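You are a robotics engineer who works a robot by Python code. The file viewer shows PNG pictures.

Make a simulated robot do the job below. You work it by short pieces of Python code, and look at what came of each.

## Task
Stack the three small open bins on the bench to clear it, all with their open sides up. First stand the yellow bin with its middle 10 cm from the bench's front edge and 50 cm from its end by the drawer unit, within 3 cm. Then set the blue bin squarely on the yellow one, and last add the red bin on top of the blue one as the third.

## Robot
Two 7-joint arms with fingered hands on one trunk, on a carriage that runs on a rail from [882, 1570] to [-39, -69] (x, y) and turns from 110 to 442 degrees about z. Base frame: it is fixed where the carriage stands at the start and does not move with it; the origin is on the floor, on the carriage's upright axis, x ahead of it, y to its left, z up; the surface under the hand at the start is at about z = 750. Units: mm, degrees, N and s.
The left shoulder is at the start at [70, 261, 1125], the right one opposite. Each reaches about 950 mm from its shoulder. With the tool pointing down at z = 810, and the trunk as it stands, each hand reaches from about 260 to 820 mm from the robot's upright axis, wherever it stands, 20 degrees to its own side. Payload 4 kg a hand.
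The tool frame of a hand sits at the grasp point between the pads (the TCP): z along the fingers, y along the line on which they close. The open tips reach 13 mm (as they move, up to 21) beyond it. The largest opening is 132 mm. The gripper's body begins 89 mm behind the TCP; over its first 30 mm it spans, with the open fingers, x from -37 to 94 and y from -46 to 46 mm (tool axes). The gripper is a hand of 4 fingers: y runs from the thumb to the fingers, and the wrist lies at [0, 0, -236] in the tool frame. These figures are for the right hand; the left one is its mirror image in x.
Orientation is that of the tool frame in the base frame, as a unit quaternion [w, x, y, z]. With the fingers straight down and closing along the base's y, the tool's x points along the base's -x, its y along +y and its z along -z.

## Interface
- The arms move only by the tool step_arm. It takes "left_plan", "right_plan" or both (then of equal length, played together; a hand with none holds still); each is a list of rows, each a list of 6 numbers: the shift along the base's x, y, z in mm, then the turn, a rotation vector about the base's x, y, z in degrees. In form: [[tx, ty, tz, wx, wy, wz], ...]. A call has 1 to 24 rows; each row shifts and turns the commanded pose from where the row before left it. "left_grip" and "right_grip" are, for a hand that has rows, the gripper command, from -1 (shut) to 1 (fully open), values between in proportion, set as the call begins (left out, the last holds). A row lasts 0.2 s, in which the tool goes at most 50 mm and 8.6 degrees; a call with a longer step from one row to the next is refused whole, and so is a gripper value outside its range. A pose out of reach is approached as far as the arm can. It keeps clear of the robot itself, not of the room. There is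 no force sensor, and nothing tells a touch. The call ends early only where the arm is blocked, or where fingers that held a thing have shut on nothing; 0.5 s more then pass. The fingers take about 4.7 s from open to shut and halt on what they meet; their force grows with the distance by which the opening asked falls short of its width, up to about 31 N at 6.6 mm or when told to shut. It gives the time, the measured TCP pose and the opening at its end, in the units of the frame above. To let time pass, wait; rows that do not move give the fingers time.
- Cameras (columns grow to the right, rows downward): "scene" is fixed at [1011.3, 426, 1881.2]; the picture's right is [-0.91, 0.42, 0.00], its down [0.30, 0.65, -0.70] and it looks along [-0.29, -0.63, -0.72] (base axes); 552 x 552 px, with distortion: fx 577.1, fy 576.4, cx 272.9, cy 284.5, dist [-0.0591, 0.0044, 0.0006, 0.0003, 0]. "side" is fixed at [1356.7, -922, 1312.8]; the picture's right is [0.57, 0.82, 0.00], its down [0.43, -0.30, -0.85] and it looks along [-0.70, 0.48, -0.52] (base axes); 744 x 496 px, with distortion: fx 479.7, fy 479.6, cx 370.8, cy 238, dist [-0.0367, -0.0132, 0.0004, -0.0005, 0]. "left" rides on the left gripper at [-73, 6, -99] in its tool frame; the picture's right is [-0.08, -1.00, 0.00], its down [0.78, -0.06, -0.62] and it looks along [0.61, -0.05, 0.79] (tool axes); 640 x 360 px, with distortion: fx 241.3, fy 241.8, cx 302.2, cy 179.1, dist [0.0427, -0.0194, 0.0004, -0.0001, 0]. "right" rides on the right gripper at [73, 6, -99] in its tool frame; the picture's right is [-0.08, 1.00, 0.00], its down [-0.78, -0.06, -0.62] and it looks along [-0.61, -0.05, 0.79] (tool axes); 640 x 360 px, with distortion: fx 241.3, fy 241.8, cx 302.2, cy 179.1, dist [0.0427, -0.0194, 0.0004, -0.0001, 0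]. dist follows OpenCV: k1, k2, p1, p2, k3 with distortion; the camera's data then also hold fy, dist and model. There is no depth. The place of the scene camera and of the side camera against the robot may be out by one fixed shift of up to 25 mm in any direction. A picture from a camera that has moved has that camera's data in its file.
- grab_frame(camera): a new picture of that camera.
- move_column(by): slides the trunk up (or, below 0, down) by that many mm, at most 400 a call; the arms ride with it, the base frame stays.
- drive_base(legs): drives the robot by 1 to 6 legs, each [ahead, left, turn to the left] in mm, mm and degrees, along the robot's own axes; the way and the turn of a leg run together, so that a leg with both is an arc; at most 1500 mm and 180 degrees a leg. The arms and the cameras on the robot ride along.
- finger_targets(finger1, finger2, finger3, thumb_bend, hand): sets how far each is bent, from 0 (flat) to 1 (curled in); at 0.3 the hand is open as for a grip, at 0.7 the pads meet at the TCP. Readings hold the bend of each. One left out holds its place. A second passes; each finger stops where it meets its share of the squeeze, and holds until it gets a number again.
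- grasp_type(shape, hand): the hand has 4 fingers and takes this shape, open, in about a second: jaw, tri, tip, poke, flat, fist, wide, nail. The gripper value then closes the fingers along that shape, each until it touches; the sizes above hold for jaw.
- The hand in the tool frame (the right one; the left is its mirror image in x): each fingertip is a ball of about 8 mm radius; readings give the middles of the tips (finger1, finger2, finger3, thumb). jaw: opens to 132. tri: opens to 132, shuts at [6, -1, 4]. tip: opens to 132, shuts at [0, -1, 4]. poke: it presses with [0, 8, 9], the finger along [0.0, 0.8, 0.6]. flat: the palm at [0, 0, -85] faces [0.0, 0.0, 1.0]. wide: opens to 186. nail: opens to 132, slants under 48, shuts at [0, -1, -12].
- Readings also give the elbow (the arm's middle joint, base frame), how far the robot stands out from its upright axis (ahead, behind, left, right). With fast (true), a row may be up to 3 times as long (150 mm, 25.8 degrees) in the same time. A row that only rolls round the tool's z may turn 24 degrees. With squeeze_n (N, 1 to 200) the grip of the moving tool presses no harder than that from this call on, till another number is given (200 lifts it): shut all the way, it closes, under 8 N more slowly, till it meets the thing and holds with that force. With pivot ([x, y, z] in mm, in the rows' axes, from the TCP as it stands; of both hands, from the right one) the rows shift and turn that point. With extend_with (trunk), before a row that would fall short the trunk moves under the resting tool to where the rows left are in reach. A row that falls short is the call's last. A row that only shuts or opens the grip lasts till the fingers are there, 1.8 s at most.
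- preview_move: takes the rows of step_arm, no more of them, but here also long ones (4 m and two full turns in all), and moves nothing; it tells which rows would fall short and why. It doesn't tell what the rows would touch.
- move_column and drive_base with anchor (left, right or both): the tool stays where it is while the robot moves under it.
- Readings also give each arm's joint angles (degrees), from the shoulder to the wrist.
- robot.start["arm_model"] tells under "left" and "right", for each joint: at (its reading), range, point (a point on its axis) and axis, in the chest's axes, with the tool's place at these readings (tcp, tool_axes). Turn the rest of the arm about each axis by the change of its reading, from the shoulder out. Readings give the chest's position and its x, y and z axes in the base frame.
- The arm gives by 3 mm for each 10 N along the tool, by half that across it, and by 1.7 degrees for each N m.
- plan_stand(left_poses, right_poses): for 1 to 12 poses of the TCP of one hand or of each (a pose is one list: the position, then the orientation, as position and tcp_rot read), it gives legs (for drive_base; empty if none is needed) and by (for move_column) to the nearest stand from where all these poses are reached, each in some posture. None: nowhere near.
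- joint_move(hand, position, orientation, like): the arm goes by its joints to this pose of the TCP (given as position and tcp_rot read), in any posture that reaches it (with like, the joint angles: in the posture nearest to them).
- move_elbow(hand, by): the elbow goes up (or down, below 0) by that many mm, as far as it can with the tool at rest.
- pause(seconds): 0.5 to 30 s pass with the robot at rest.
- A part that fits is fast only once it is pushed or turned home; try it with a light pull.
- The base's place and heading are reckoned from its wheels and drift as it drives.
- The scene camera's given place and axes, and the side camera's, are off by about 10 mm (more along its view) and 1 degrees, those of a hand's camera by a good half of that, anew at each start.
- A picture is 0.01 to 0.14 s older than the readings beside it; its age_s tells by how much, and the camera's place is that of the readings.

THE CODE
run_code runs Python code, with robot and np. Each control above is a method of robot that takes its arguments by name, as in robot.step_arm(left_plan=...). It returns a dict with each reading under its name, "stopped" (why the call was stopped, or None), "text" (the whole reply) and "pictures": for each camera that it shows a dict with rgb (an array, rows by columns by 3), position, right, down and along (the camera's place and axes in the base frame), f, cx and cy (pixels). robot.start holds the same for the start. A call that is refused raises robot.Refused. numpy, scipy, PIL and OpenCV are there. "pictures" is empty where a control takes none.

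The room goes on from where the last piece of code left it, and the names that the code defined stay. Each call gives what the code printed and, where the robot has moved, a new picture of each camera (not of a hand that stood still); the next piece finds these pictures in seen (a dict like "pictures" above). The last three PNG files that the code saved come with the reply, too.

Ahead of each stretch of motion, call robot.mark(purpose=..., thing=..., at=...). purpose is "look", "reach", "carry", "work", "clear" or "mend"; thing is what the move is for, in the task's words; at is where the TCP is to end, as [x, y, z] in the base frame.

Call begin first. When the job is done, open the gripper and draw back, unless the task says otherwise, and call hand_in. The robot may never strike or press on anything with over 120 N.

Request:
begin()

```text
The code runs in /workdir/runs/start0.
time: 0.0
left_position: [557.5, -39.2, 1134.3]
left_tcp_rot: [0.0, 0.0, 1.0, -0.001]
left_opening: 131.5
left_shape: jaw
left_bend: [0.3, 0.3, 0.3, 0.3]
left_fingertips: [[-22.8, 73.8, 4.9], [-0.3, 74.0, 5.3], [23.0, 74.0, 5.1], [-0.4, -76.0, 3.7]]
left_joint angles: [109.8, 1.7, -80.6, 55.8, -78.5, 108.9, -32.4]
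left_elbow: [420.6, 238.3, 1257.3]
right_position: [342.0, -442.0, 1018.6]
right_tcp_rot: [0.0, 0.0, 1.0, 0.0]
right_opening: 131.9
right_shape: jaw
right_bend: [0.3, 0.3, 0.3, 0.3]
right_fingertips: [[22.6, 74.0, 4.8], [0.2, 73.3, 4.9], [-23.3, 74.1, 5.2], [-0.2, -75.3, 4.2]]
right_joint angles: [-1.3, 89.6, 24.5, 120.0, -78.3, 110.2, 122.0]
right_elbow: [99.4, -633.0, 1134.8]
trunk travel left (down, up): [-603.0, 337.0]
robot x, y, heading: [-1.9, -3.2, 0.1]
stands out: [1091.0, 248.0, 1813.0, 702.0]
chest position: [-0.0, 0.6, 1125.9]
chest axes: [[1.0, 0.0, 0.0], [0.0, 1.0, 0.0], [0.0, 0.0, 1.0]]
at 0 s; pictures: scene, right, left, side
```

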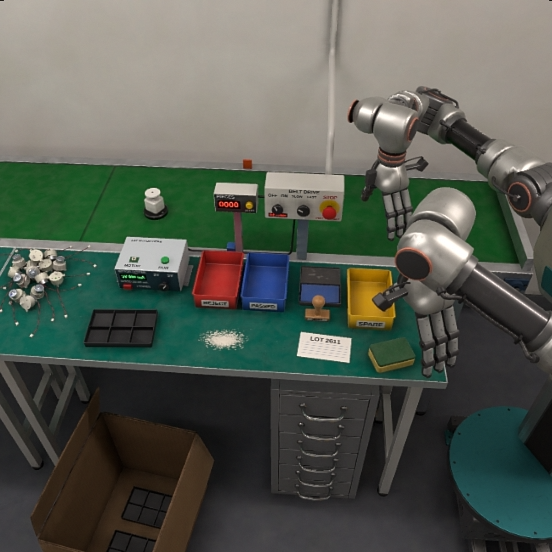

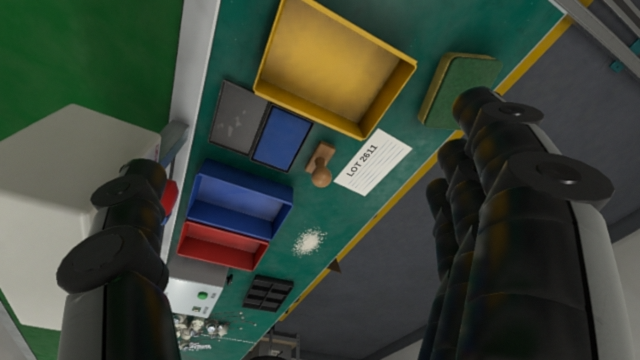

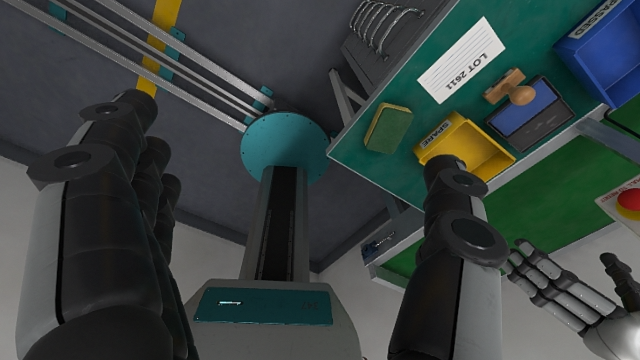

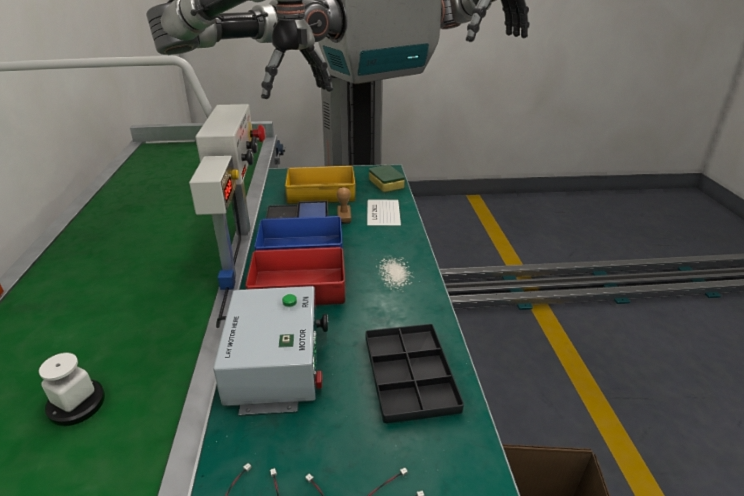

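```python
import cv2, json
from PIL import Image
S=robot.start
print(S.keys())
for k,v in S['pictures'].items():
    print(k,{a:(b if a!='rgb' else b.shape) for a,b in v.items()})
print(json.dumps(S['arm_model'],default=lambda o: np.asarray(o).tolist()))
print(S['text'])
P0=S['pictures']
def crop(pic,box,sc,name):
    im=Image.fromarray(np.asarray(pic['rgb']).astype(np.uint8)).crop(box)
    im=im.resize((im.width*sc,im.height*sc),Image.BICUBIC); im.save(name)
crop(P0['scene'],(170,220,470,420),4,'a.png')
crop(P0['side'],(220,140,480,340),5,'b.png')
crop(P0['right'],(140,0,580,330),3,'c.png')
```

```text
dict_keys(['stopped', 'text', 'time', 'left_position', 'left_tcp_rot', 'left_opening', 'left_shape', 'left_bend', 'left_fingertips', 'left_joint angles', 'left_elbow', 'right_position', 'right_tcp_rot', 'right_opening', 'right_shape', 'right_bend', 'right_fingertips', 'right_joint angles', 'right_elbow', 'trunk travel left (down, up)', 'robot x, y, heading', 'stands out', 'chest position', 'chest axes', 'pictures', 'arm_model'])
scene {'position': array([1011.3,  426. , 1881.2]), 'right': array([-0.9066,  0.422 ,  0.    ]), 'down': array([ 0.302 ,  0.6488, -0.6985]), 'along': array([-0.2948, -0.6332, -0.7156]), 'f': 577.1, 'cx': 272.9, 'cy': 284.5, 'fy': 576.4, 'dist': array([-0.0591,  0.0044,  0.0006,  0.0003,  0.    ]), 'model': 'radial', 'age_s': 0.046, 'rgb': (552, 552, 3)}
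right {'position': array([ 267.2, -435.5, 1118.3]), 'right': array([7.670e-02, 9.971e-01, 5.000e-04]), 'down': array([ 0.7847, -0.0606,  0.6168]), 'along': array([ 0.6151, -0.0469, -0.7871]), 'f': 241.3, 'cx': 302.2, 'cy': 179.1, 'fy': 241.8, 'dist': array([ 0.0427, -0.0194,  0.0004, -0.0001,  0.    ]), 'model': 'radial', 'age_s': 0.029, 'rgb': (360, 640, 3)}
left {'position': array([ 631.2,  -34.3, 1233.6]), 'right': array([ 0.0777, -0.997 ,  0.0026]), 'down': array([-0.7846, -0.0596,  0.6171]), 'along': array([-0.6151, -0.05  , -0.7869]), 'f': 241.3, 'cx': 302.2, 'cy': 179.1, 'fy': 241.8, 'dist': array([ 0.0427, -0.0194,  0.0004, -0.0001,  0.    ]), 'model': 'radial', 'age_s': 0.016, 'rgb': (360, 640, 3)}
side {'position': array([1356.7, -922. , 1312.8]), 'right': array([0.5686, 0.8226, 0.    ]), 'down': array([ 0.4296, -0.2969, -0.8528]), 'along': array([-0.7015,  0.4849, -0.5222]), 'f': 479.7, 'cx': 370.8, 'cy': 238.0, 'fy': 479.6, 'dist': array([-0.0367, -0.0132,  0.0004, -0.0005,  0.    ]), 'model': 'radial', 'age_s': 0.034, 'rgb': (496, 744, 3)}
{"left": {"at": [109.79, 1.68, -80.65, 55.76, -78.48, 108.9, -32.37], "range": [[-66.0, 170.0], [-23.0, 147.0], [-147.0, 147.0], [2.0, 144.0], [-164.0, 164.0], [-115.0, 115.0], [-172.0, 172.0]], "point": [[70.0, 187.9, 0.0], [70.0, 261.0, 0.0], [175.1, 264.3, 37.8], [419.6, 241.0, 131.2], [497.9, 174.7, 171.5], [557.0, -39.4, 244.5], [557.0, -39.5, 189.5]], "axis": [[0.0, -1.0, 0.0], [-0.3386, 0.0, 0.9409], [-0.9405, -0.0294, -0.3385], [0.3386, -0.1624, -0.9268], [-0.5063, 0.7988, -0.3249], [0.8448, 0.5351, -0.0007], [0.0, 0.0013, 1.0]], "slides": [false, false, false, false, false, false, false], "tcp": [557.0, -39.7, 8.2], "tool_axes": [[-1.0, 0.0003, 0.0], [0.0003, 1.0, -0.0013], [0.0, -0.0013, -1.0]]}, "right": {"at":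 [-1.3, 89.57, 24.53, 120.0, -78.25, 110.18, 121.96], "range": [[-66.0, 170.0], [-23.0, 147.0], [-147.0, 147.0], [2.0, 144.0], [-164.0, 164.0], [-115.0, 115.0], [-172.0, 172.0]], "point": [[70.0, -188.0, 0.0], [70.0, -261.1, 0.0], [70.0, -372.8, -0.8], [98.7, -633.7, 9.5], [197.3, -608.3, 52.0], [341.8, -441.7, 129.6], [341.8, -441.7, 74.6]], "axis": [[0.0, -1.0, 0.0], [-0.9997, 0.0, 0.0227], [-0.0002, -1.0, -0.0075], [-0.3943, -0.0069, 0.9189], [0.7959, 0.4973, 0.3452], [-0.53, 0.848, 0.0005], [0.0, 0.0005, -1.0]], "slides": [false, false, false, false, false, false, false], "tcp": [341.8, -441.6, -106.7], "tool_axes": [[-1.0, -0.0008, 0.0], [-0.0008, 1.0, 0.0005], [0.0, 0.0005, -1.0]]}}
time: 0.0
left_position: [557.5, -39.2, 1134.3]
left_tcp_rot: [0.0, 0.0, 1.0, -0.001]
left_opening: 131.5
left_shape: jaw
left_bend: [0.3, 0.3, 0.3, 0.3]
left_fingertips: [[-22.8, 73.8, 4.9], [-0.3, 74.0, 5.3], [23.0, 74.0, 5.1], [-0.4, -76.0, 3.7]]
left_joint angles: [109.8, 1.7, -80.6, 55.8, -78.5, 108.9, -32.4]
left_elbow: [420.6, 238.3, 1257.3]
right_position: [342.0, -442.0, 1018.6]
right_tcp_rot: [0.0, 0.0, 1.0, 0.0]
right_opening: 131.9
right_shape: jaw
right_bend: [0.3, 0.3, 0.3, 0.3]
right_fingertips: [[22.6, 74.0, 4.8], [0.2, 73.3, 4.9], [-23.3, 74.1, 5.2], [-0.2, -75.3, 4.2]]
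right_joint angles: [-1.3, 89.6, 24.5, 120.0, -78.3, 110.2, 122.0]
right_elbow: [99.4, -633.0, 1134.8]
trunk travel left (down, up): [-603.0, 337.0]
robot x, y, heading: [-1.9, -3.2, 0.1]
stands out: [1091.0, 248.0, 1813.0, 702.0]
chest position: [-0.0, 0.6, 1125.9]
chest axes: [[1.0, 0.0, 0.0], [0.0, 1.0, 0.0], [0.0, 0.0, 1.0]]
at 0 s; pictures: a.png, b.png, c.png
```

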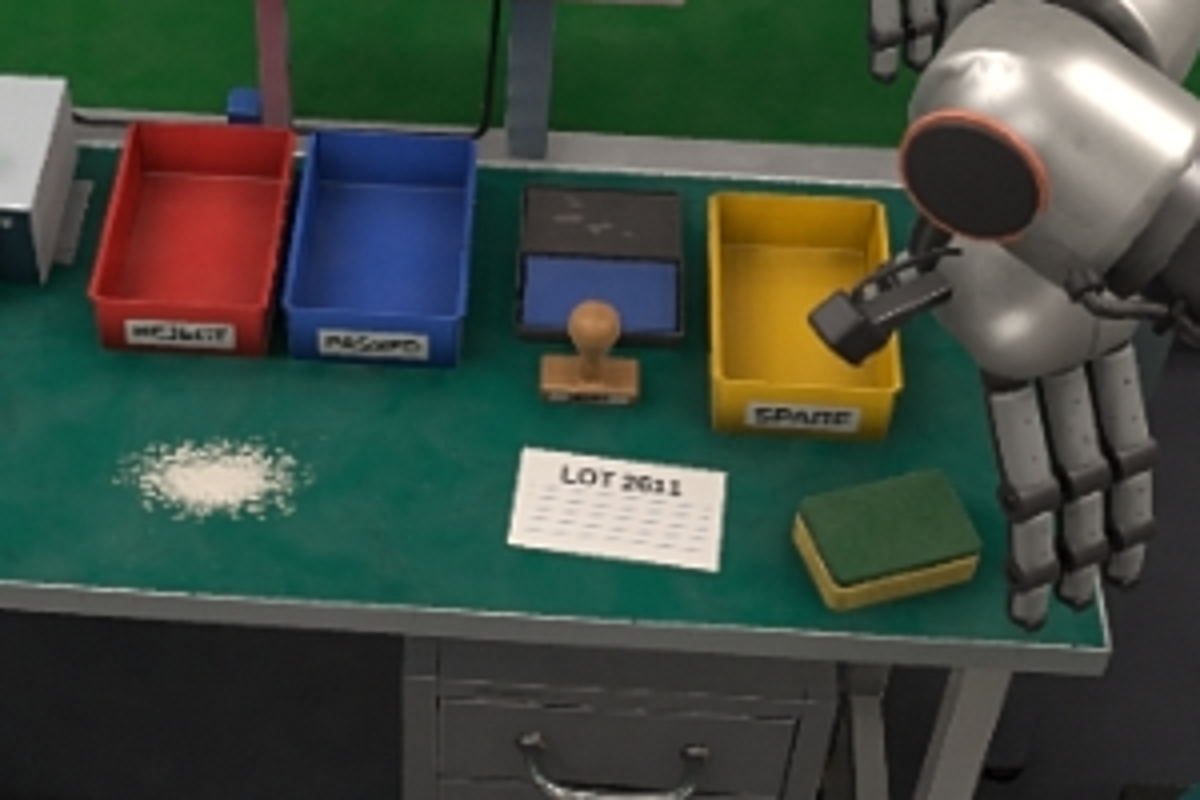

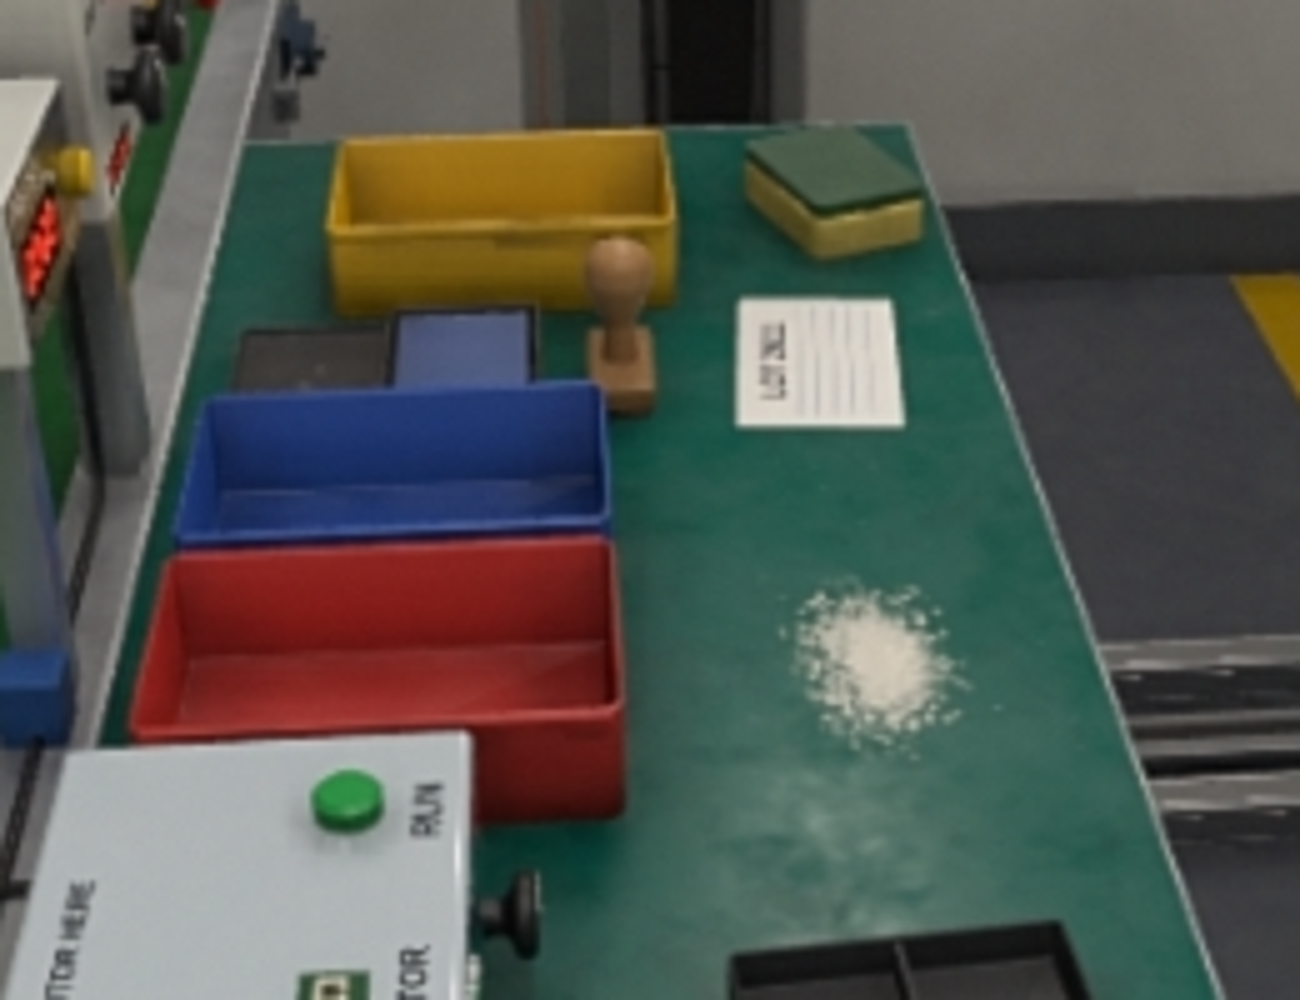

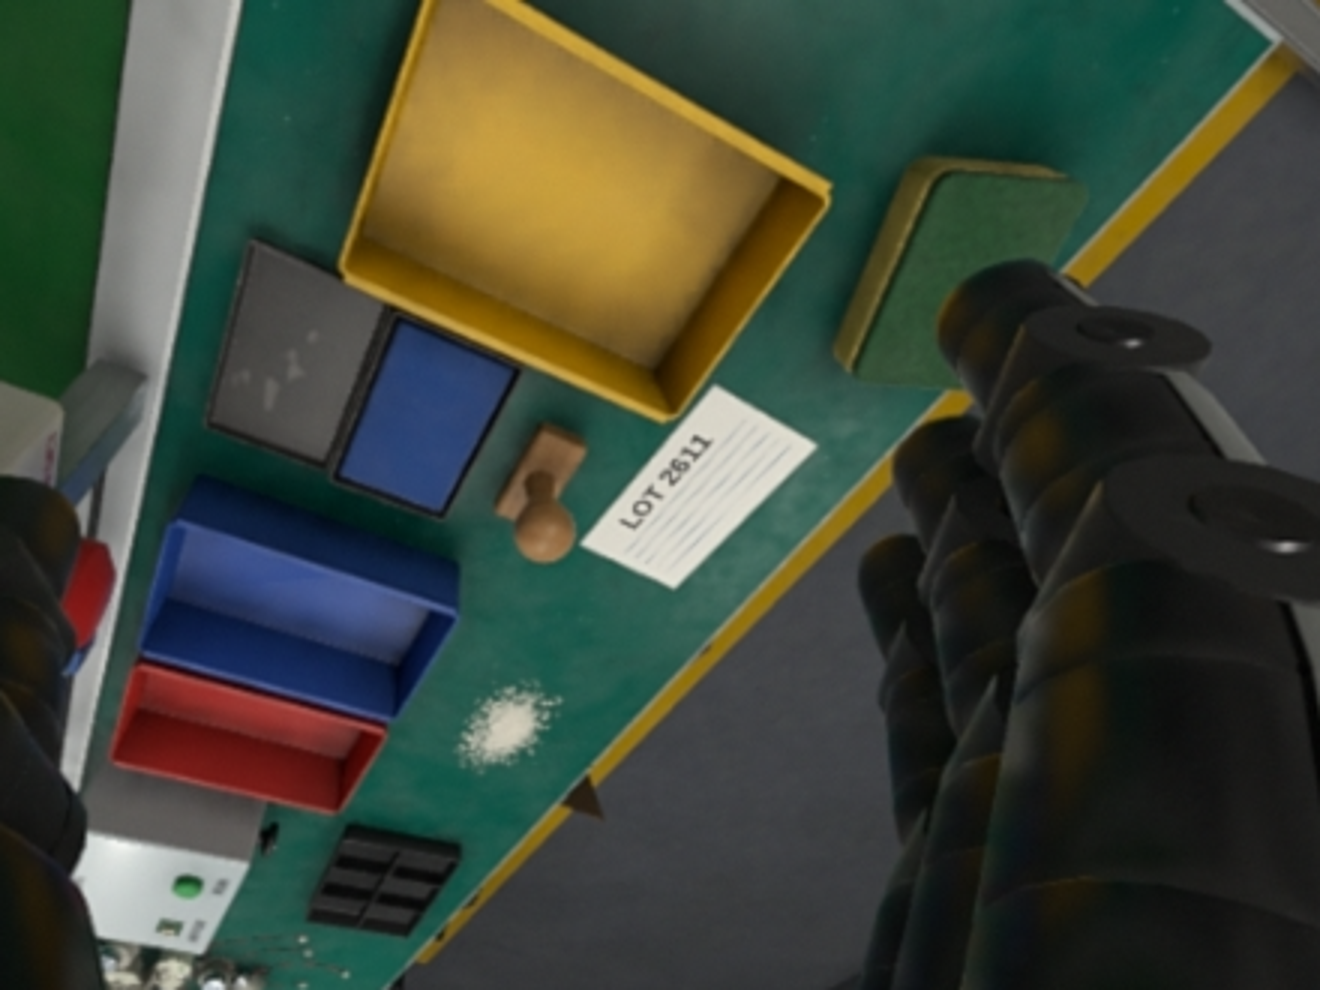

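```python
def KD(p):
    return np.array([[p['f'],0,p['cx']],[0,p.get('fy',p['f']),p['cy']],[0,0,1.]]),np.asarray(p['dist'],float)
def Rm(p):
    R=np.array([p['right'],p['down'],p['along']],float)
    u,s,vt=np.linalg.svd(R); return u@vt
def ray(p,uv):
    K,D=KD(p)
    x=cv2.undistortPointsIter(np.array([[uv]],float),K,D,None,None,(cv2.TERM_CRITERIA_COUNT|cv2.TERM_CRITERIA_EPS,100,1e-9))[0,0]
    d=Rm(p).T@np.array([x[0],x[1],1.]); return np.asarray(p['position'],float),d/np.linalg.norm(d)
def onz(p,uv,z):
    o,d=ray(p,uv); return o+d*(z-o[2])/d[2]
def proj(p,X):
    K,D=KD(p); X=np.atleast_2d(np.asarray(X,float))
    c=(X-np.asarray(p['position']))@Rm(p).T
    x=c[:,0]/c[:,2]; y=c[:,1]/c[:,2]; r2=x*x+y*y
    k=1+D[0]*r2+D[1]*r2**2+D[4]*r2**3
    xd=x*k+2*D[2]*x*y+D[3]*(r2+2*x*x); yd=y*k+D[2]*(r2+2*y*y)+2*D[3]*x*y
    return np.stack([K[0,0]*xd+K[0,2],K[1,1]*yd+K[1,2]],1)
def tri(obs):
    A=np.zeros((3,3));b=np.zeros(3);rs=[]
    for p,uv in obs:
        o,d=ray(p,uv);M=np.eye(3)-np.outer(d,d);A+=M;b+=M@o;rs.append((o,M))
    X=np.linalg.solve(A,b); return X,[np.linalg.norm(M@(X-o)) for o,M in rs]
np.set_printoptions(precision=1,suppress=True)
sc=lambda x,y:((x+.5)/4+170-.5,(y+.5)/4+220-.5)
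sd=lambda x,y:((x+.5)/5+220-.5,(y+.5)/5+140-.5)
rt=lambda x,y:((x+.5)/3+140-.5,(y+.5)/3-.5)
pts={
'corner':(sc(1108,648),sd(908,124),rt(1281,41)),
'card1':(sc(727,472),sd(740,298),rt(716,386)),
'card2':(sc(719,571),sd(891,298),rt(817,446)),
'card3':(sc(507,544),sd(905,426),rt(674,589)),
'card4':(sc(523,448),sd(737,426),rt(580,543)),
'Y_fl':(sc(711,379),sd(677,222),rt(671,421)),
'Y_fr':(sc(903,388),sd(664,130),rt(832,188)),
'Y_bl':(sc(711,194),sd(328,232),rt(340,271)),
'B_fr':(sc(465,317),sd(603,383),rt(458,607)),
'B_fl':(sc(284,307),sd(610,528),rt(391,718)),
'B_br':(sc(478,138),sd(209,398),rt(174,519)),
'B_bl':(sc(309,131),sd(176,543),rt(139,655)),
'R_fr':(sc(272,306),sd(612,538),rt(388,727)),
'R_fl':(sc(90,296),sd(623,708),rt(340,811)),
'R_br':(sc(295,129),sd(172,556),rt(136,661)),
'R_bl':(sc(132,123),sd(131,729),rt(109,762)),
}
for k,(a,b,c) in pts.items():
    X,r=tri([(P0['scene'],a),(P0['side'],b),(P0['right'],c)])
    z=750 if k[0]=='c' else 800
    print(k,X,np.array(r),'|',onz(P0['scene'],a,z),onz(P0['side'],b,z),onz(P0['right'],c,z))
```

```text
corner [ 318.6 -104.6  757.4] [4.8 8.  7.7] | [ 308.4 -110.2  750. ] [304.3 -83.6 750. ] [ 318.8 -108.4  750. ]
card1 [ 454.1 -317.   760.1] [4.1 7.8 9.1] | [ 445.2 -322.1  750. ] [ 437.6 -296.8  750. ] [ 458.3 -323.4  750. ]
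card2 [ 497.4 -253.9  758.9] [4.9 8.2 9.9] | [ 488.7 -257.3  750. ] [ 482.1 -232.4  750. ] [ 501.7 -260.6  750. ]
card3 [ 602.8 -326.7  758.4] [4.4 8.2 9.4] | [ 596. -330.  750.] [ 591.6 -307.9  750. ] [ 608.5 -334.1  750. ]
card4 [ 558.5 -389.9  758.6] [3.2 7.7 8.9] | [ 552.7 -393.9  750. ] [ 546.6 -372.9  750. ] [ 563.5 -397.9  750. ]
Y_fl [ 448.2 -351.5  808.7] [1.9 9.  9. ] | [ 441.5 -357.8  800. ] [ 431.7 -330.8  800. ] [ 449.6 -358.4  800. ]
Y_fr [ 347.5 -295.2  808.8] [ 4.8  9.7 10.7] | [ 336.7 -300.7  800. ] [ 329.  -272.5  800. ] [ 348.9 -303.1  800. ]
Y_bl [ 363.6 -496.1  811.2] [2.8 6.2 8.2] | [ 357.9 -502.   800. ] [ 342.3 -480.1  800. ] [ 365.3 -506.7  800. ]
B_fr [ 562.7 -465.5  807.6] [ 2.6  9.6 10.2] | [ 557.6 -470.1  800. ] [ 553.4 -449.   800. ] [ 566.9 -476.3  800. ]
B_fl [ 662.6 -522.7  806.2] [1.9 8.7 8.9] | [ 659. -527.  800.] [ 657.3 -509.5  800. ] [ 667.6 -533.   800. ]
B_br [ 481.7 -609.2  811.5] [1.7 5.5 6.6] | [ 475.8 -618.2  800. ] [ 466.6 -598.1  800. ] [ 489.5 -623.3  800. ]
B_bl [ 581.9 -666.3  810.2] [1.9 4.7 6.3] | [ 578.7 -674.   800. ] [ 568.9 -656.9  800. ] [ 592.1 -681.2  800. ]
R_fr [ 670.  -526.   807.2] [2.3 8.4 8.6] | [ 665.7 -531.1  800. ] [ 664.1 -512.7  800. ] [ 677.1 -536.6  800. ]
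R_fl [ 770.3 -581.4  807.6] [0.4 7.  7. ] | [ 768.9 -588.9  800. ] [ 762.3 -568.9  800. ] [ 777.1 -590.5  800. ]
R_br [ 589.1 -671.5  809.5] [1.4 5.2 6.1] | [ 586.7 -680.   800. ] [ 576.9 -662.   800. ] [ 597.4 -685.1  800. ]
R_bl [ 687.2 -727.   809.7] [3.3 4.4 6.5] | [ 687.1 -733.7  800. ] [ 674.2 -718.6  800. ] [ 699.4 -743.4  800. ]
at 0 s; pictures: none, as the robot has not moved
```

```python
print(onz(P0['scene'],sc(215,478),750),onz(P0['side'],sd(875,665),750),onz(P0['right'],rt(508,727),750))
crop(P0['left'],(310,0,640,240),4,'a.png')
crop(P0['right'],(270,205,350,280),12,'b.png')
crop(P0['side'],(360,240,430,305),14,'c.png')
```

```text
[ 738.9 -453.6  750. ] [ 737.5 -435.8  750. ] [ 749.2 -455.8  750. ]
at 0 s; pictures: a.png, b.png, c.png
```

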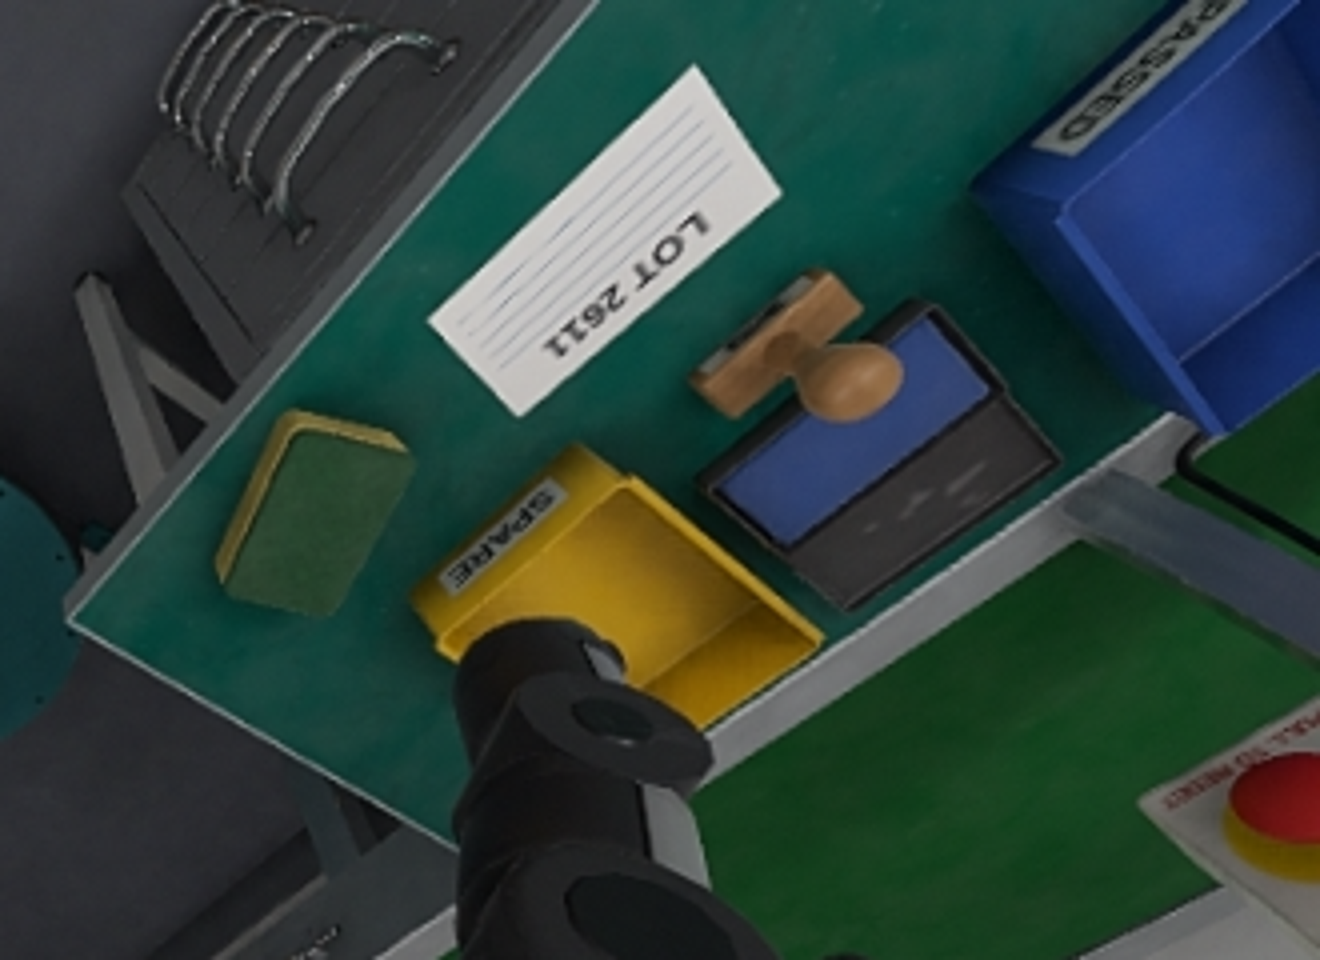

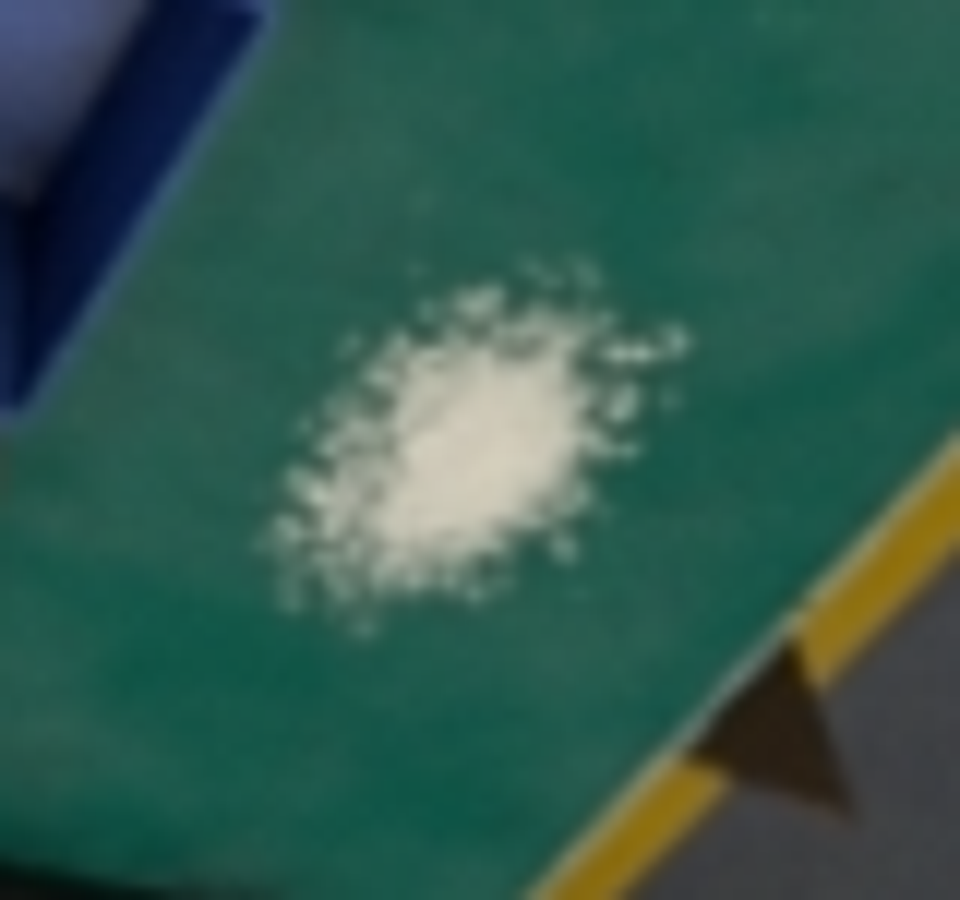

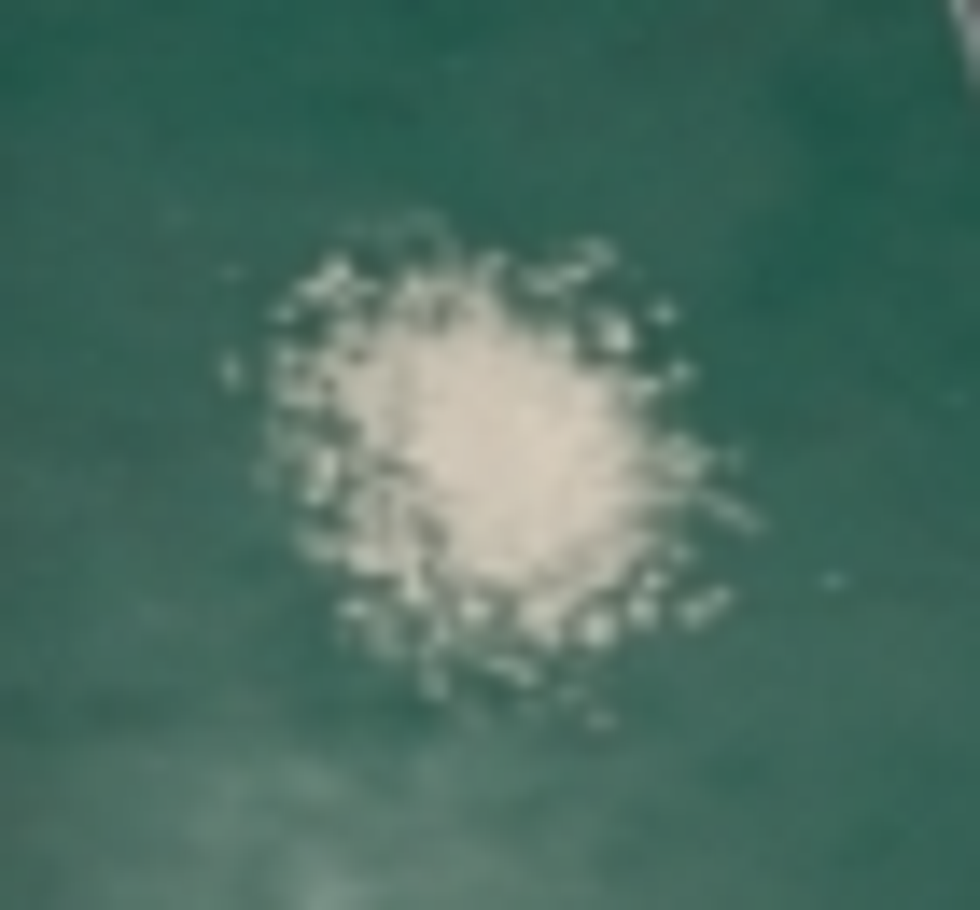

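```python
from scipy.spatial.transform import Rotation as Rot
from PIL import ImageDraw
def q2R(q): return Rot.from_quat([q[1],q[2],q[3],q[0]]).as_matrix()
def R2q(R):
    q=Rot.from_matrix(R).as_quat(); return [q[3],q[0],q[1],q[2]]
def tips(r,h): return np.asarray(r[h+'_position'])+np.asarray(r[h+'_fingertips'])@q2R(r[h+'_tcp_rot']).T
def cropm(pic,box,s,name,X=None,lines=None,gamma=1.0):
    a=np.asarray(pic['rgb']).astype(float)/255
    im=Image.fromarray((255*a**gamma).astype(np.uint8)).crop(box)
    im=im.resize((im.width*s,im.height*s),Image.BICUBIC); d=ImageDraw.Draw(im)
    f=lambda X:(proj(pic,X)+.5-np.array(box[:2]))*s-.5
    if X is not None:
        for u,v in f(X): d.ellipse([u-3,v-3,u+3,v+3],outline=(255,0,255),width=1)
    if lines is not None:
        for a,b in lines:
            q=f(np.linspace(a,b,12)); d.line([tuple(x) for x in q],fill=(255,0,255),width=1)
    im.save(name)
T=np.vstack([tips(S,'left'),tips(S,'right')])
cropm(P0['scene'],(340,150,480,390),5,'a.png',T)
cropm(P0['side'],(240,0,560,120),4,'b.png',T)
cropm(P0['scene'],(190,150,370,290),6,'c.png')
```

```text
at 0 s; pictures: a.png, b.png, c.png
```

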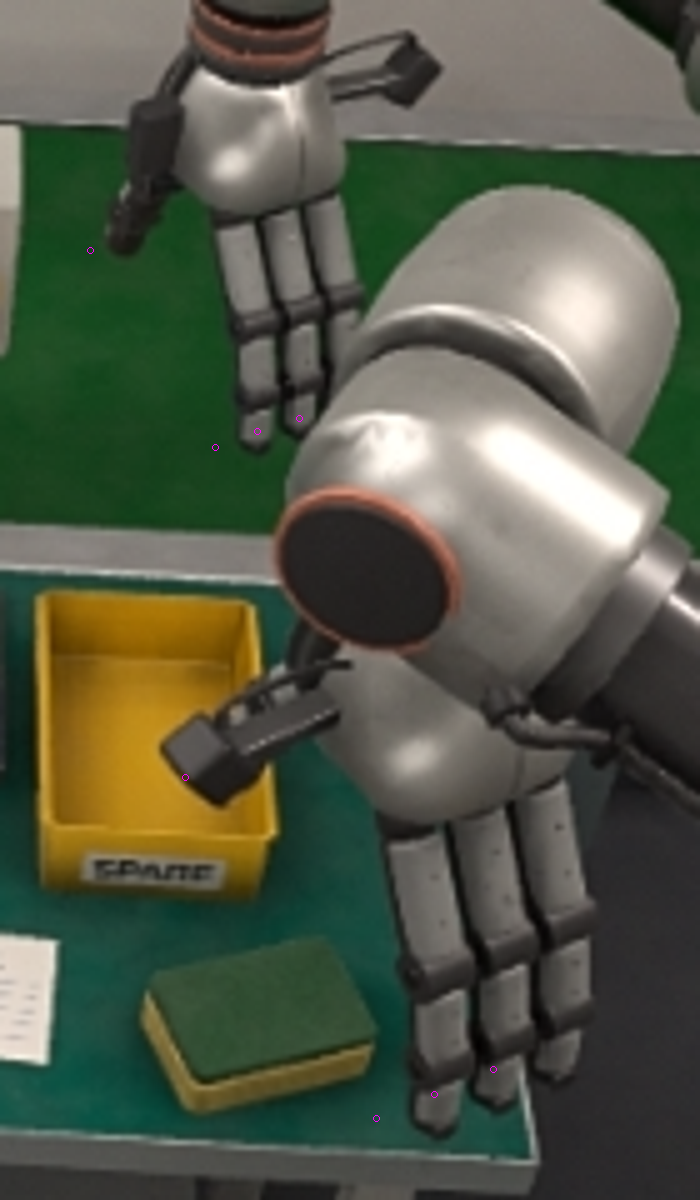

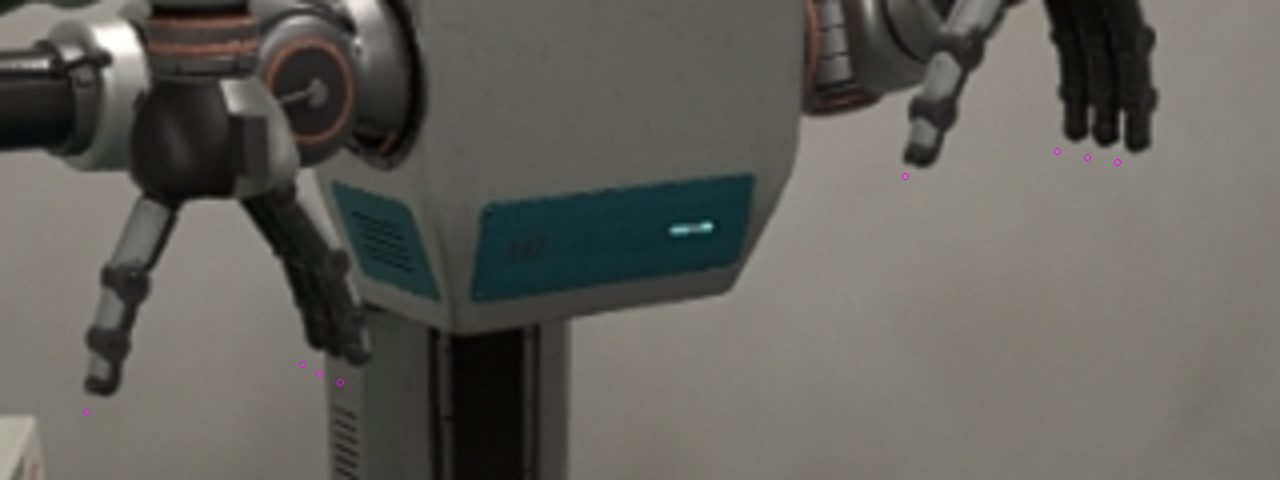

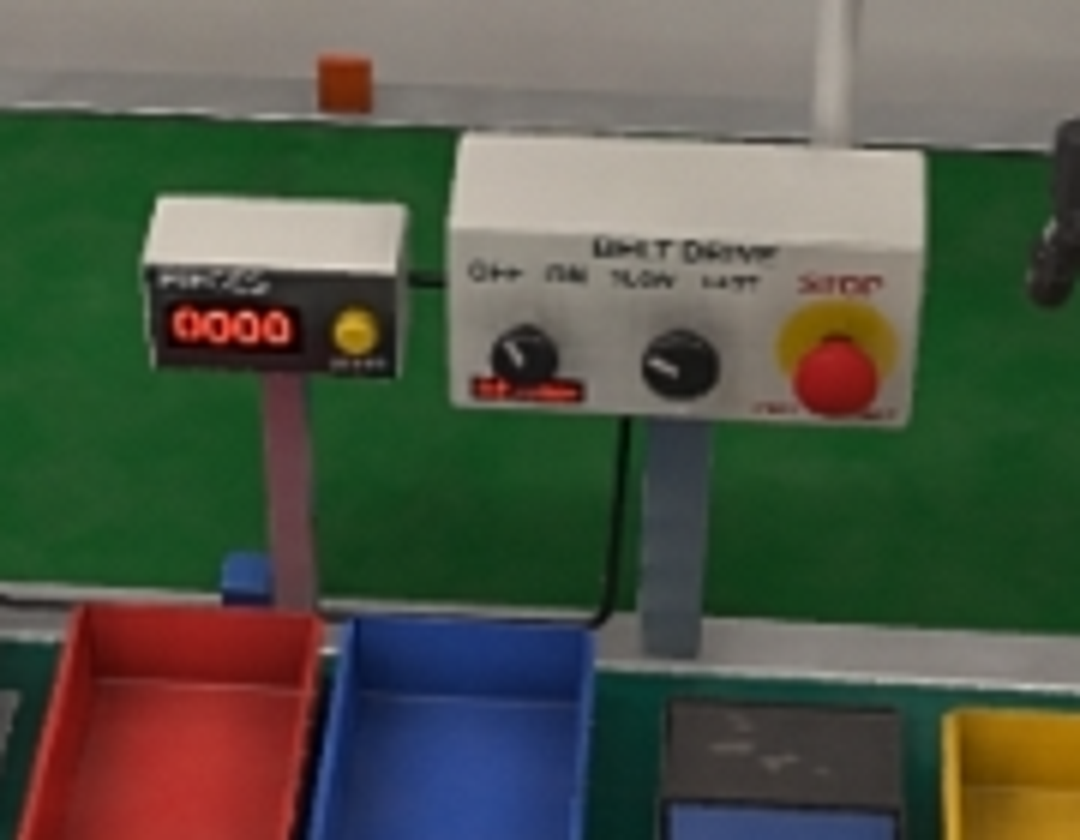

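```python
from scipy.optimize import least_squares
def un(box,s): return lambda x,y:((x+.5)/s+box[0]-.5,(y+.5)/s+box[1]-.5)
lf=un((310,0),4); s2=un((340,150),5); d2=un((240,0),4)
obs=[]
for k,(a,b,c) in pts.items(): obs+= [(k,'scene',a),(k,'side',b),(k,'right',c)]
obs+=[('corner','left',lf(67,622)),('card1','left',lf(519,418)),('card2','left',lf(428,320)),('card3','left',lf(695,64)),('card4','left',lf(783,192)),
('Y_fl','left',lf(636,475)),('Y_fr','left',lf(434,647)),('Y_bl','left',lf(826,638)),('B_fr','left',lf(1057,213)),('B_br','left',lf(1217,437))]
known=[(T[0],'scene',s2(435,1120)),(T[1],'scene',s2(494,1094)),(T[2],'scene',s2(555,1068)),(T[6],'scene',s2(256,438)),(T[5],'scene',s2(299,423)),(T[7],'scene',s2(124,240)),
(T[3],'side',d2(922,153)),(T[2],'side',d2(1076,128)),(T[1],'side',d2(1106,133)),(T[0],'side',d2(1138,138)),(T[7],'side',d2(102,381)),(T[4],'side',d2(318,336)),(T[6],'side',d2(357,350))]
for X,c,uv in known: print(c,proj(P0[c],X)[0]-uv)
cams=['scene','side','right','left']; names=list(pts)
def adj(p,x):
    q=dict(p); R=Rm(p)@Rot.from_rotvec(np.radians(x[3:6])).as_matrix().T
    q['position']=np.asarray(p['position'])+x[:3]; q['right'],q['down'],q['along']=R; return q
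X0=np.array([tri([(P0[c],uv) for k,c,uv in obs if k==n])[0] for n in names])
def res(x):
    C={c:adj(P0[c],x[6*i:6*i+6]) for i,c in enumerate(cams)}; X=x[24:].reshape(-1,3); r=[]
    for k,c,uv in obs: r+=list((proj(C[c],X[names.index(k)])[0]-uv)/0.5)
    for Y,c,uv in known: r+=list((proj(C[c],Y)[0]-uv)/0.8)
    for i,c in enumerate(cams):
        sp,sr=(18,1) if i<2 else (4,.5)
        r+=list(x[6*i:6*i+3]/sp)+list(x[6*i+3:6*i+6]/sr)
    r+=list((X[:5,2]-X[:5,2].mean())/0.5)+list((X[5:,2]-X[5:,2].mean())/0.7)
    return np.array(r)
sol=least_squares(res,np.r_[np.zeros(24),X0.ravel()])
print(sol.cost,len(sol.fun)); print(sol.x[:24].reshape(4,6))
CX={c:sol.x[6*i:6*i+6] for i,c in enumerate(cams)}
C0={c:adj(P0[c],CX[c]) for c in cams}
W=dict(zip(names,sol.x[24:].reshape(-1,3)))
for k in W: print(k,W[k])
zb=W['corner'][2]
for uv in [sc(0,580),sc(600,616),sc(1108,648)]: print('edge',onz(C0['scene'],uv,zb))
for uv in [sd(1221,998),sd(1100,648),sd(908,124),(519,494)]: print('edge',onz(C0['side'],uv,zb))
print(onz(C0['side'],sd(247,143),zb),onz(C0['left'],lf(450,843),zb))
```

```text
scene [-11.8  -0.4]
scene [-11.9   0.1]
scene [-12.2   0.2]
scene [-8.1  1.8]
scene [-8.2  1.7]
scene [-6.7  2.2]
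side [-4.2  6. ]
side [-4.5  5.9]
side [-4.5  6.1]
side [-5.1  6. ]
side [-3.8  7.9]
side [-3.9  7.2]
side [-4.1  8. ]
43.12663870569822 182
[[ 12.7 -15.8  -0.6   0.3  -0.2  -0.2]
 [  2.6  -9.5 -18.    0.4  -0.1   0.3]
 [  8.9   0.6  -6.6   0.1  -0.4   0. ]
 [ -1.1  -0.1  -1.    0.1  -0.1  -0.4]]
corner [ 328.9 -113.3  751.5]
card1 [ 465.3 -324.1  751.7]
card2 [ 508.3 -261.6  751.6]
card3 [ 613.2 -333.5  751.4]
card4 [ 570.2 -396.7  751.2]
Y_fl [ 458.7 -359.1  800.1]
Y_fr [ 358.2 -303.4  799.9]
Y_bl [ 375.3 -504.2  799.4]
B_fr [ 576.6 -473.7  799.4]
B_fl [ 676.3 -530.1  799. ]
B_br [ 495.6 -617.9  800. ]
B_bl [ 597.  -675.1  800.1]
R_fr [ 683.8 -533.5  799.4]
R_fl [ 783.7 -588.8  800.1]
R_br [ 604.  -679.9  799.7]
R_bl [ 702.1 -735.3  800.6]
edge [ 901.9 -438.2  751.5]
edge [ 588.2 -262.3  751.5]
edge [ 329.1 -114.1  751.5]
edge [ 969.1 -477.1  751.5]
edge [ 797.2 -378.   751.5]
edge [ 331.2 -115.9  751.5]
edge [1197.8 -605.9  751.5]
[ 143.5 -448.7  751.5] [ 167.6 -403.   751.5]
at 0 s; pictures: none, as the robot has not moved
```

```python
cropm(P0['right'],(240,0,430,150),7,'a.png',gamma=.8)
cropm(P0['left'],(400,95,530,195),10,'b.png',gamma=.8)
cropm(P0['side'],(240,155,365,310),8,'c.png',gamma=.7)
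```

```text
at 0 s; pictures: a.png, b.png, c.png
```

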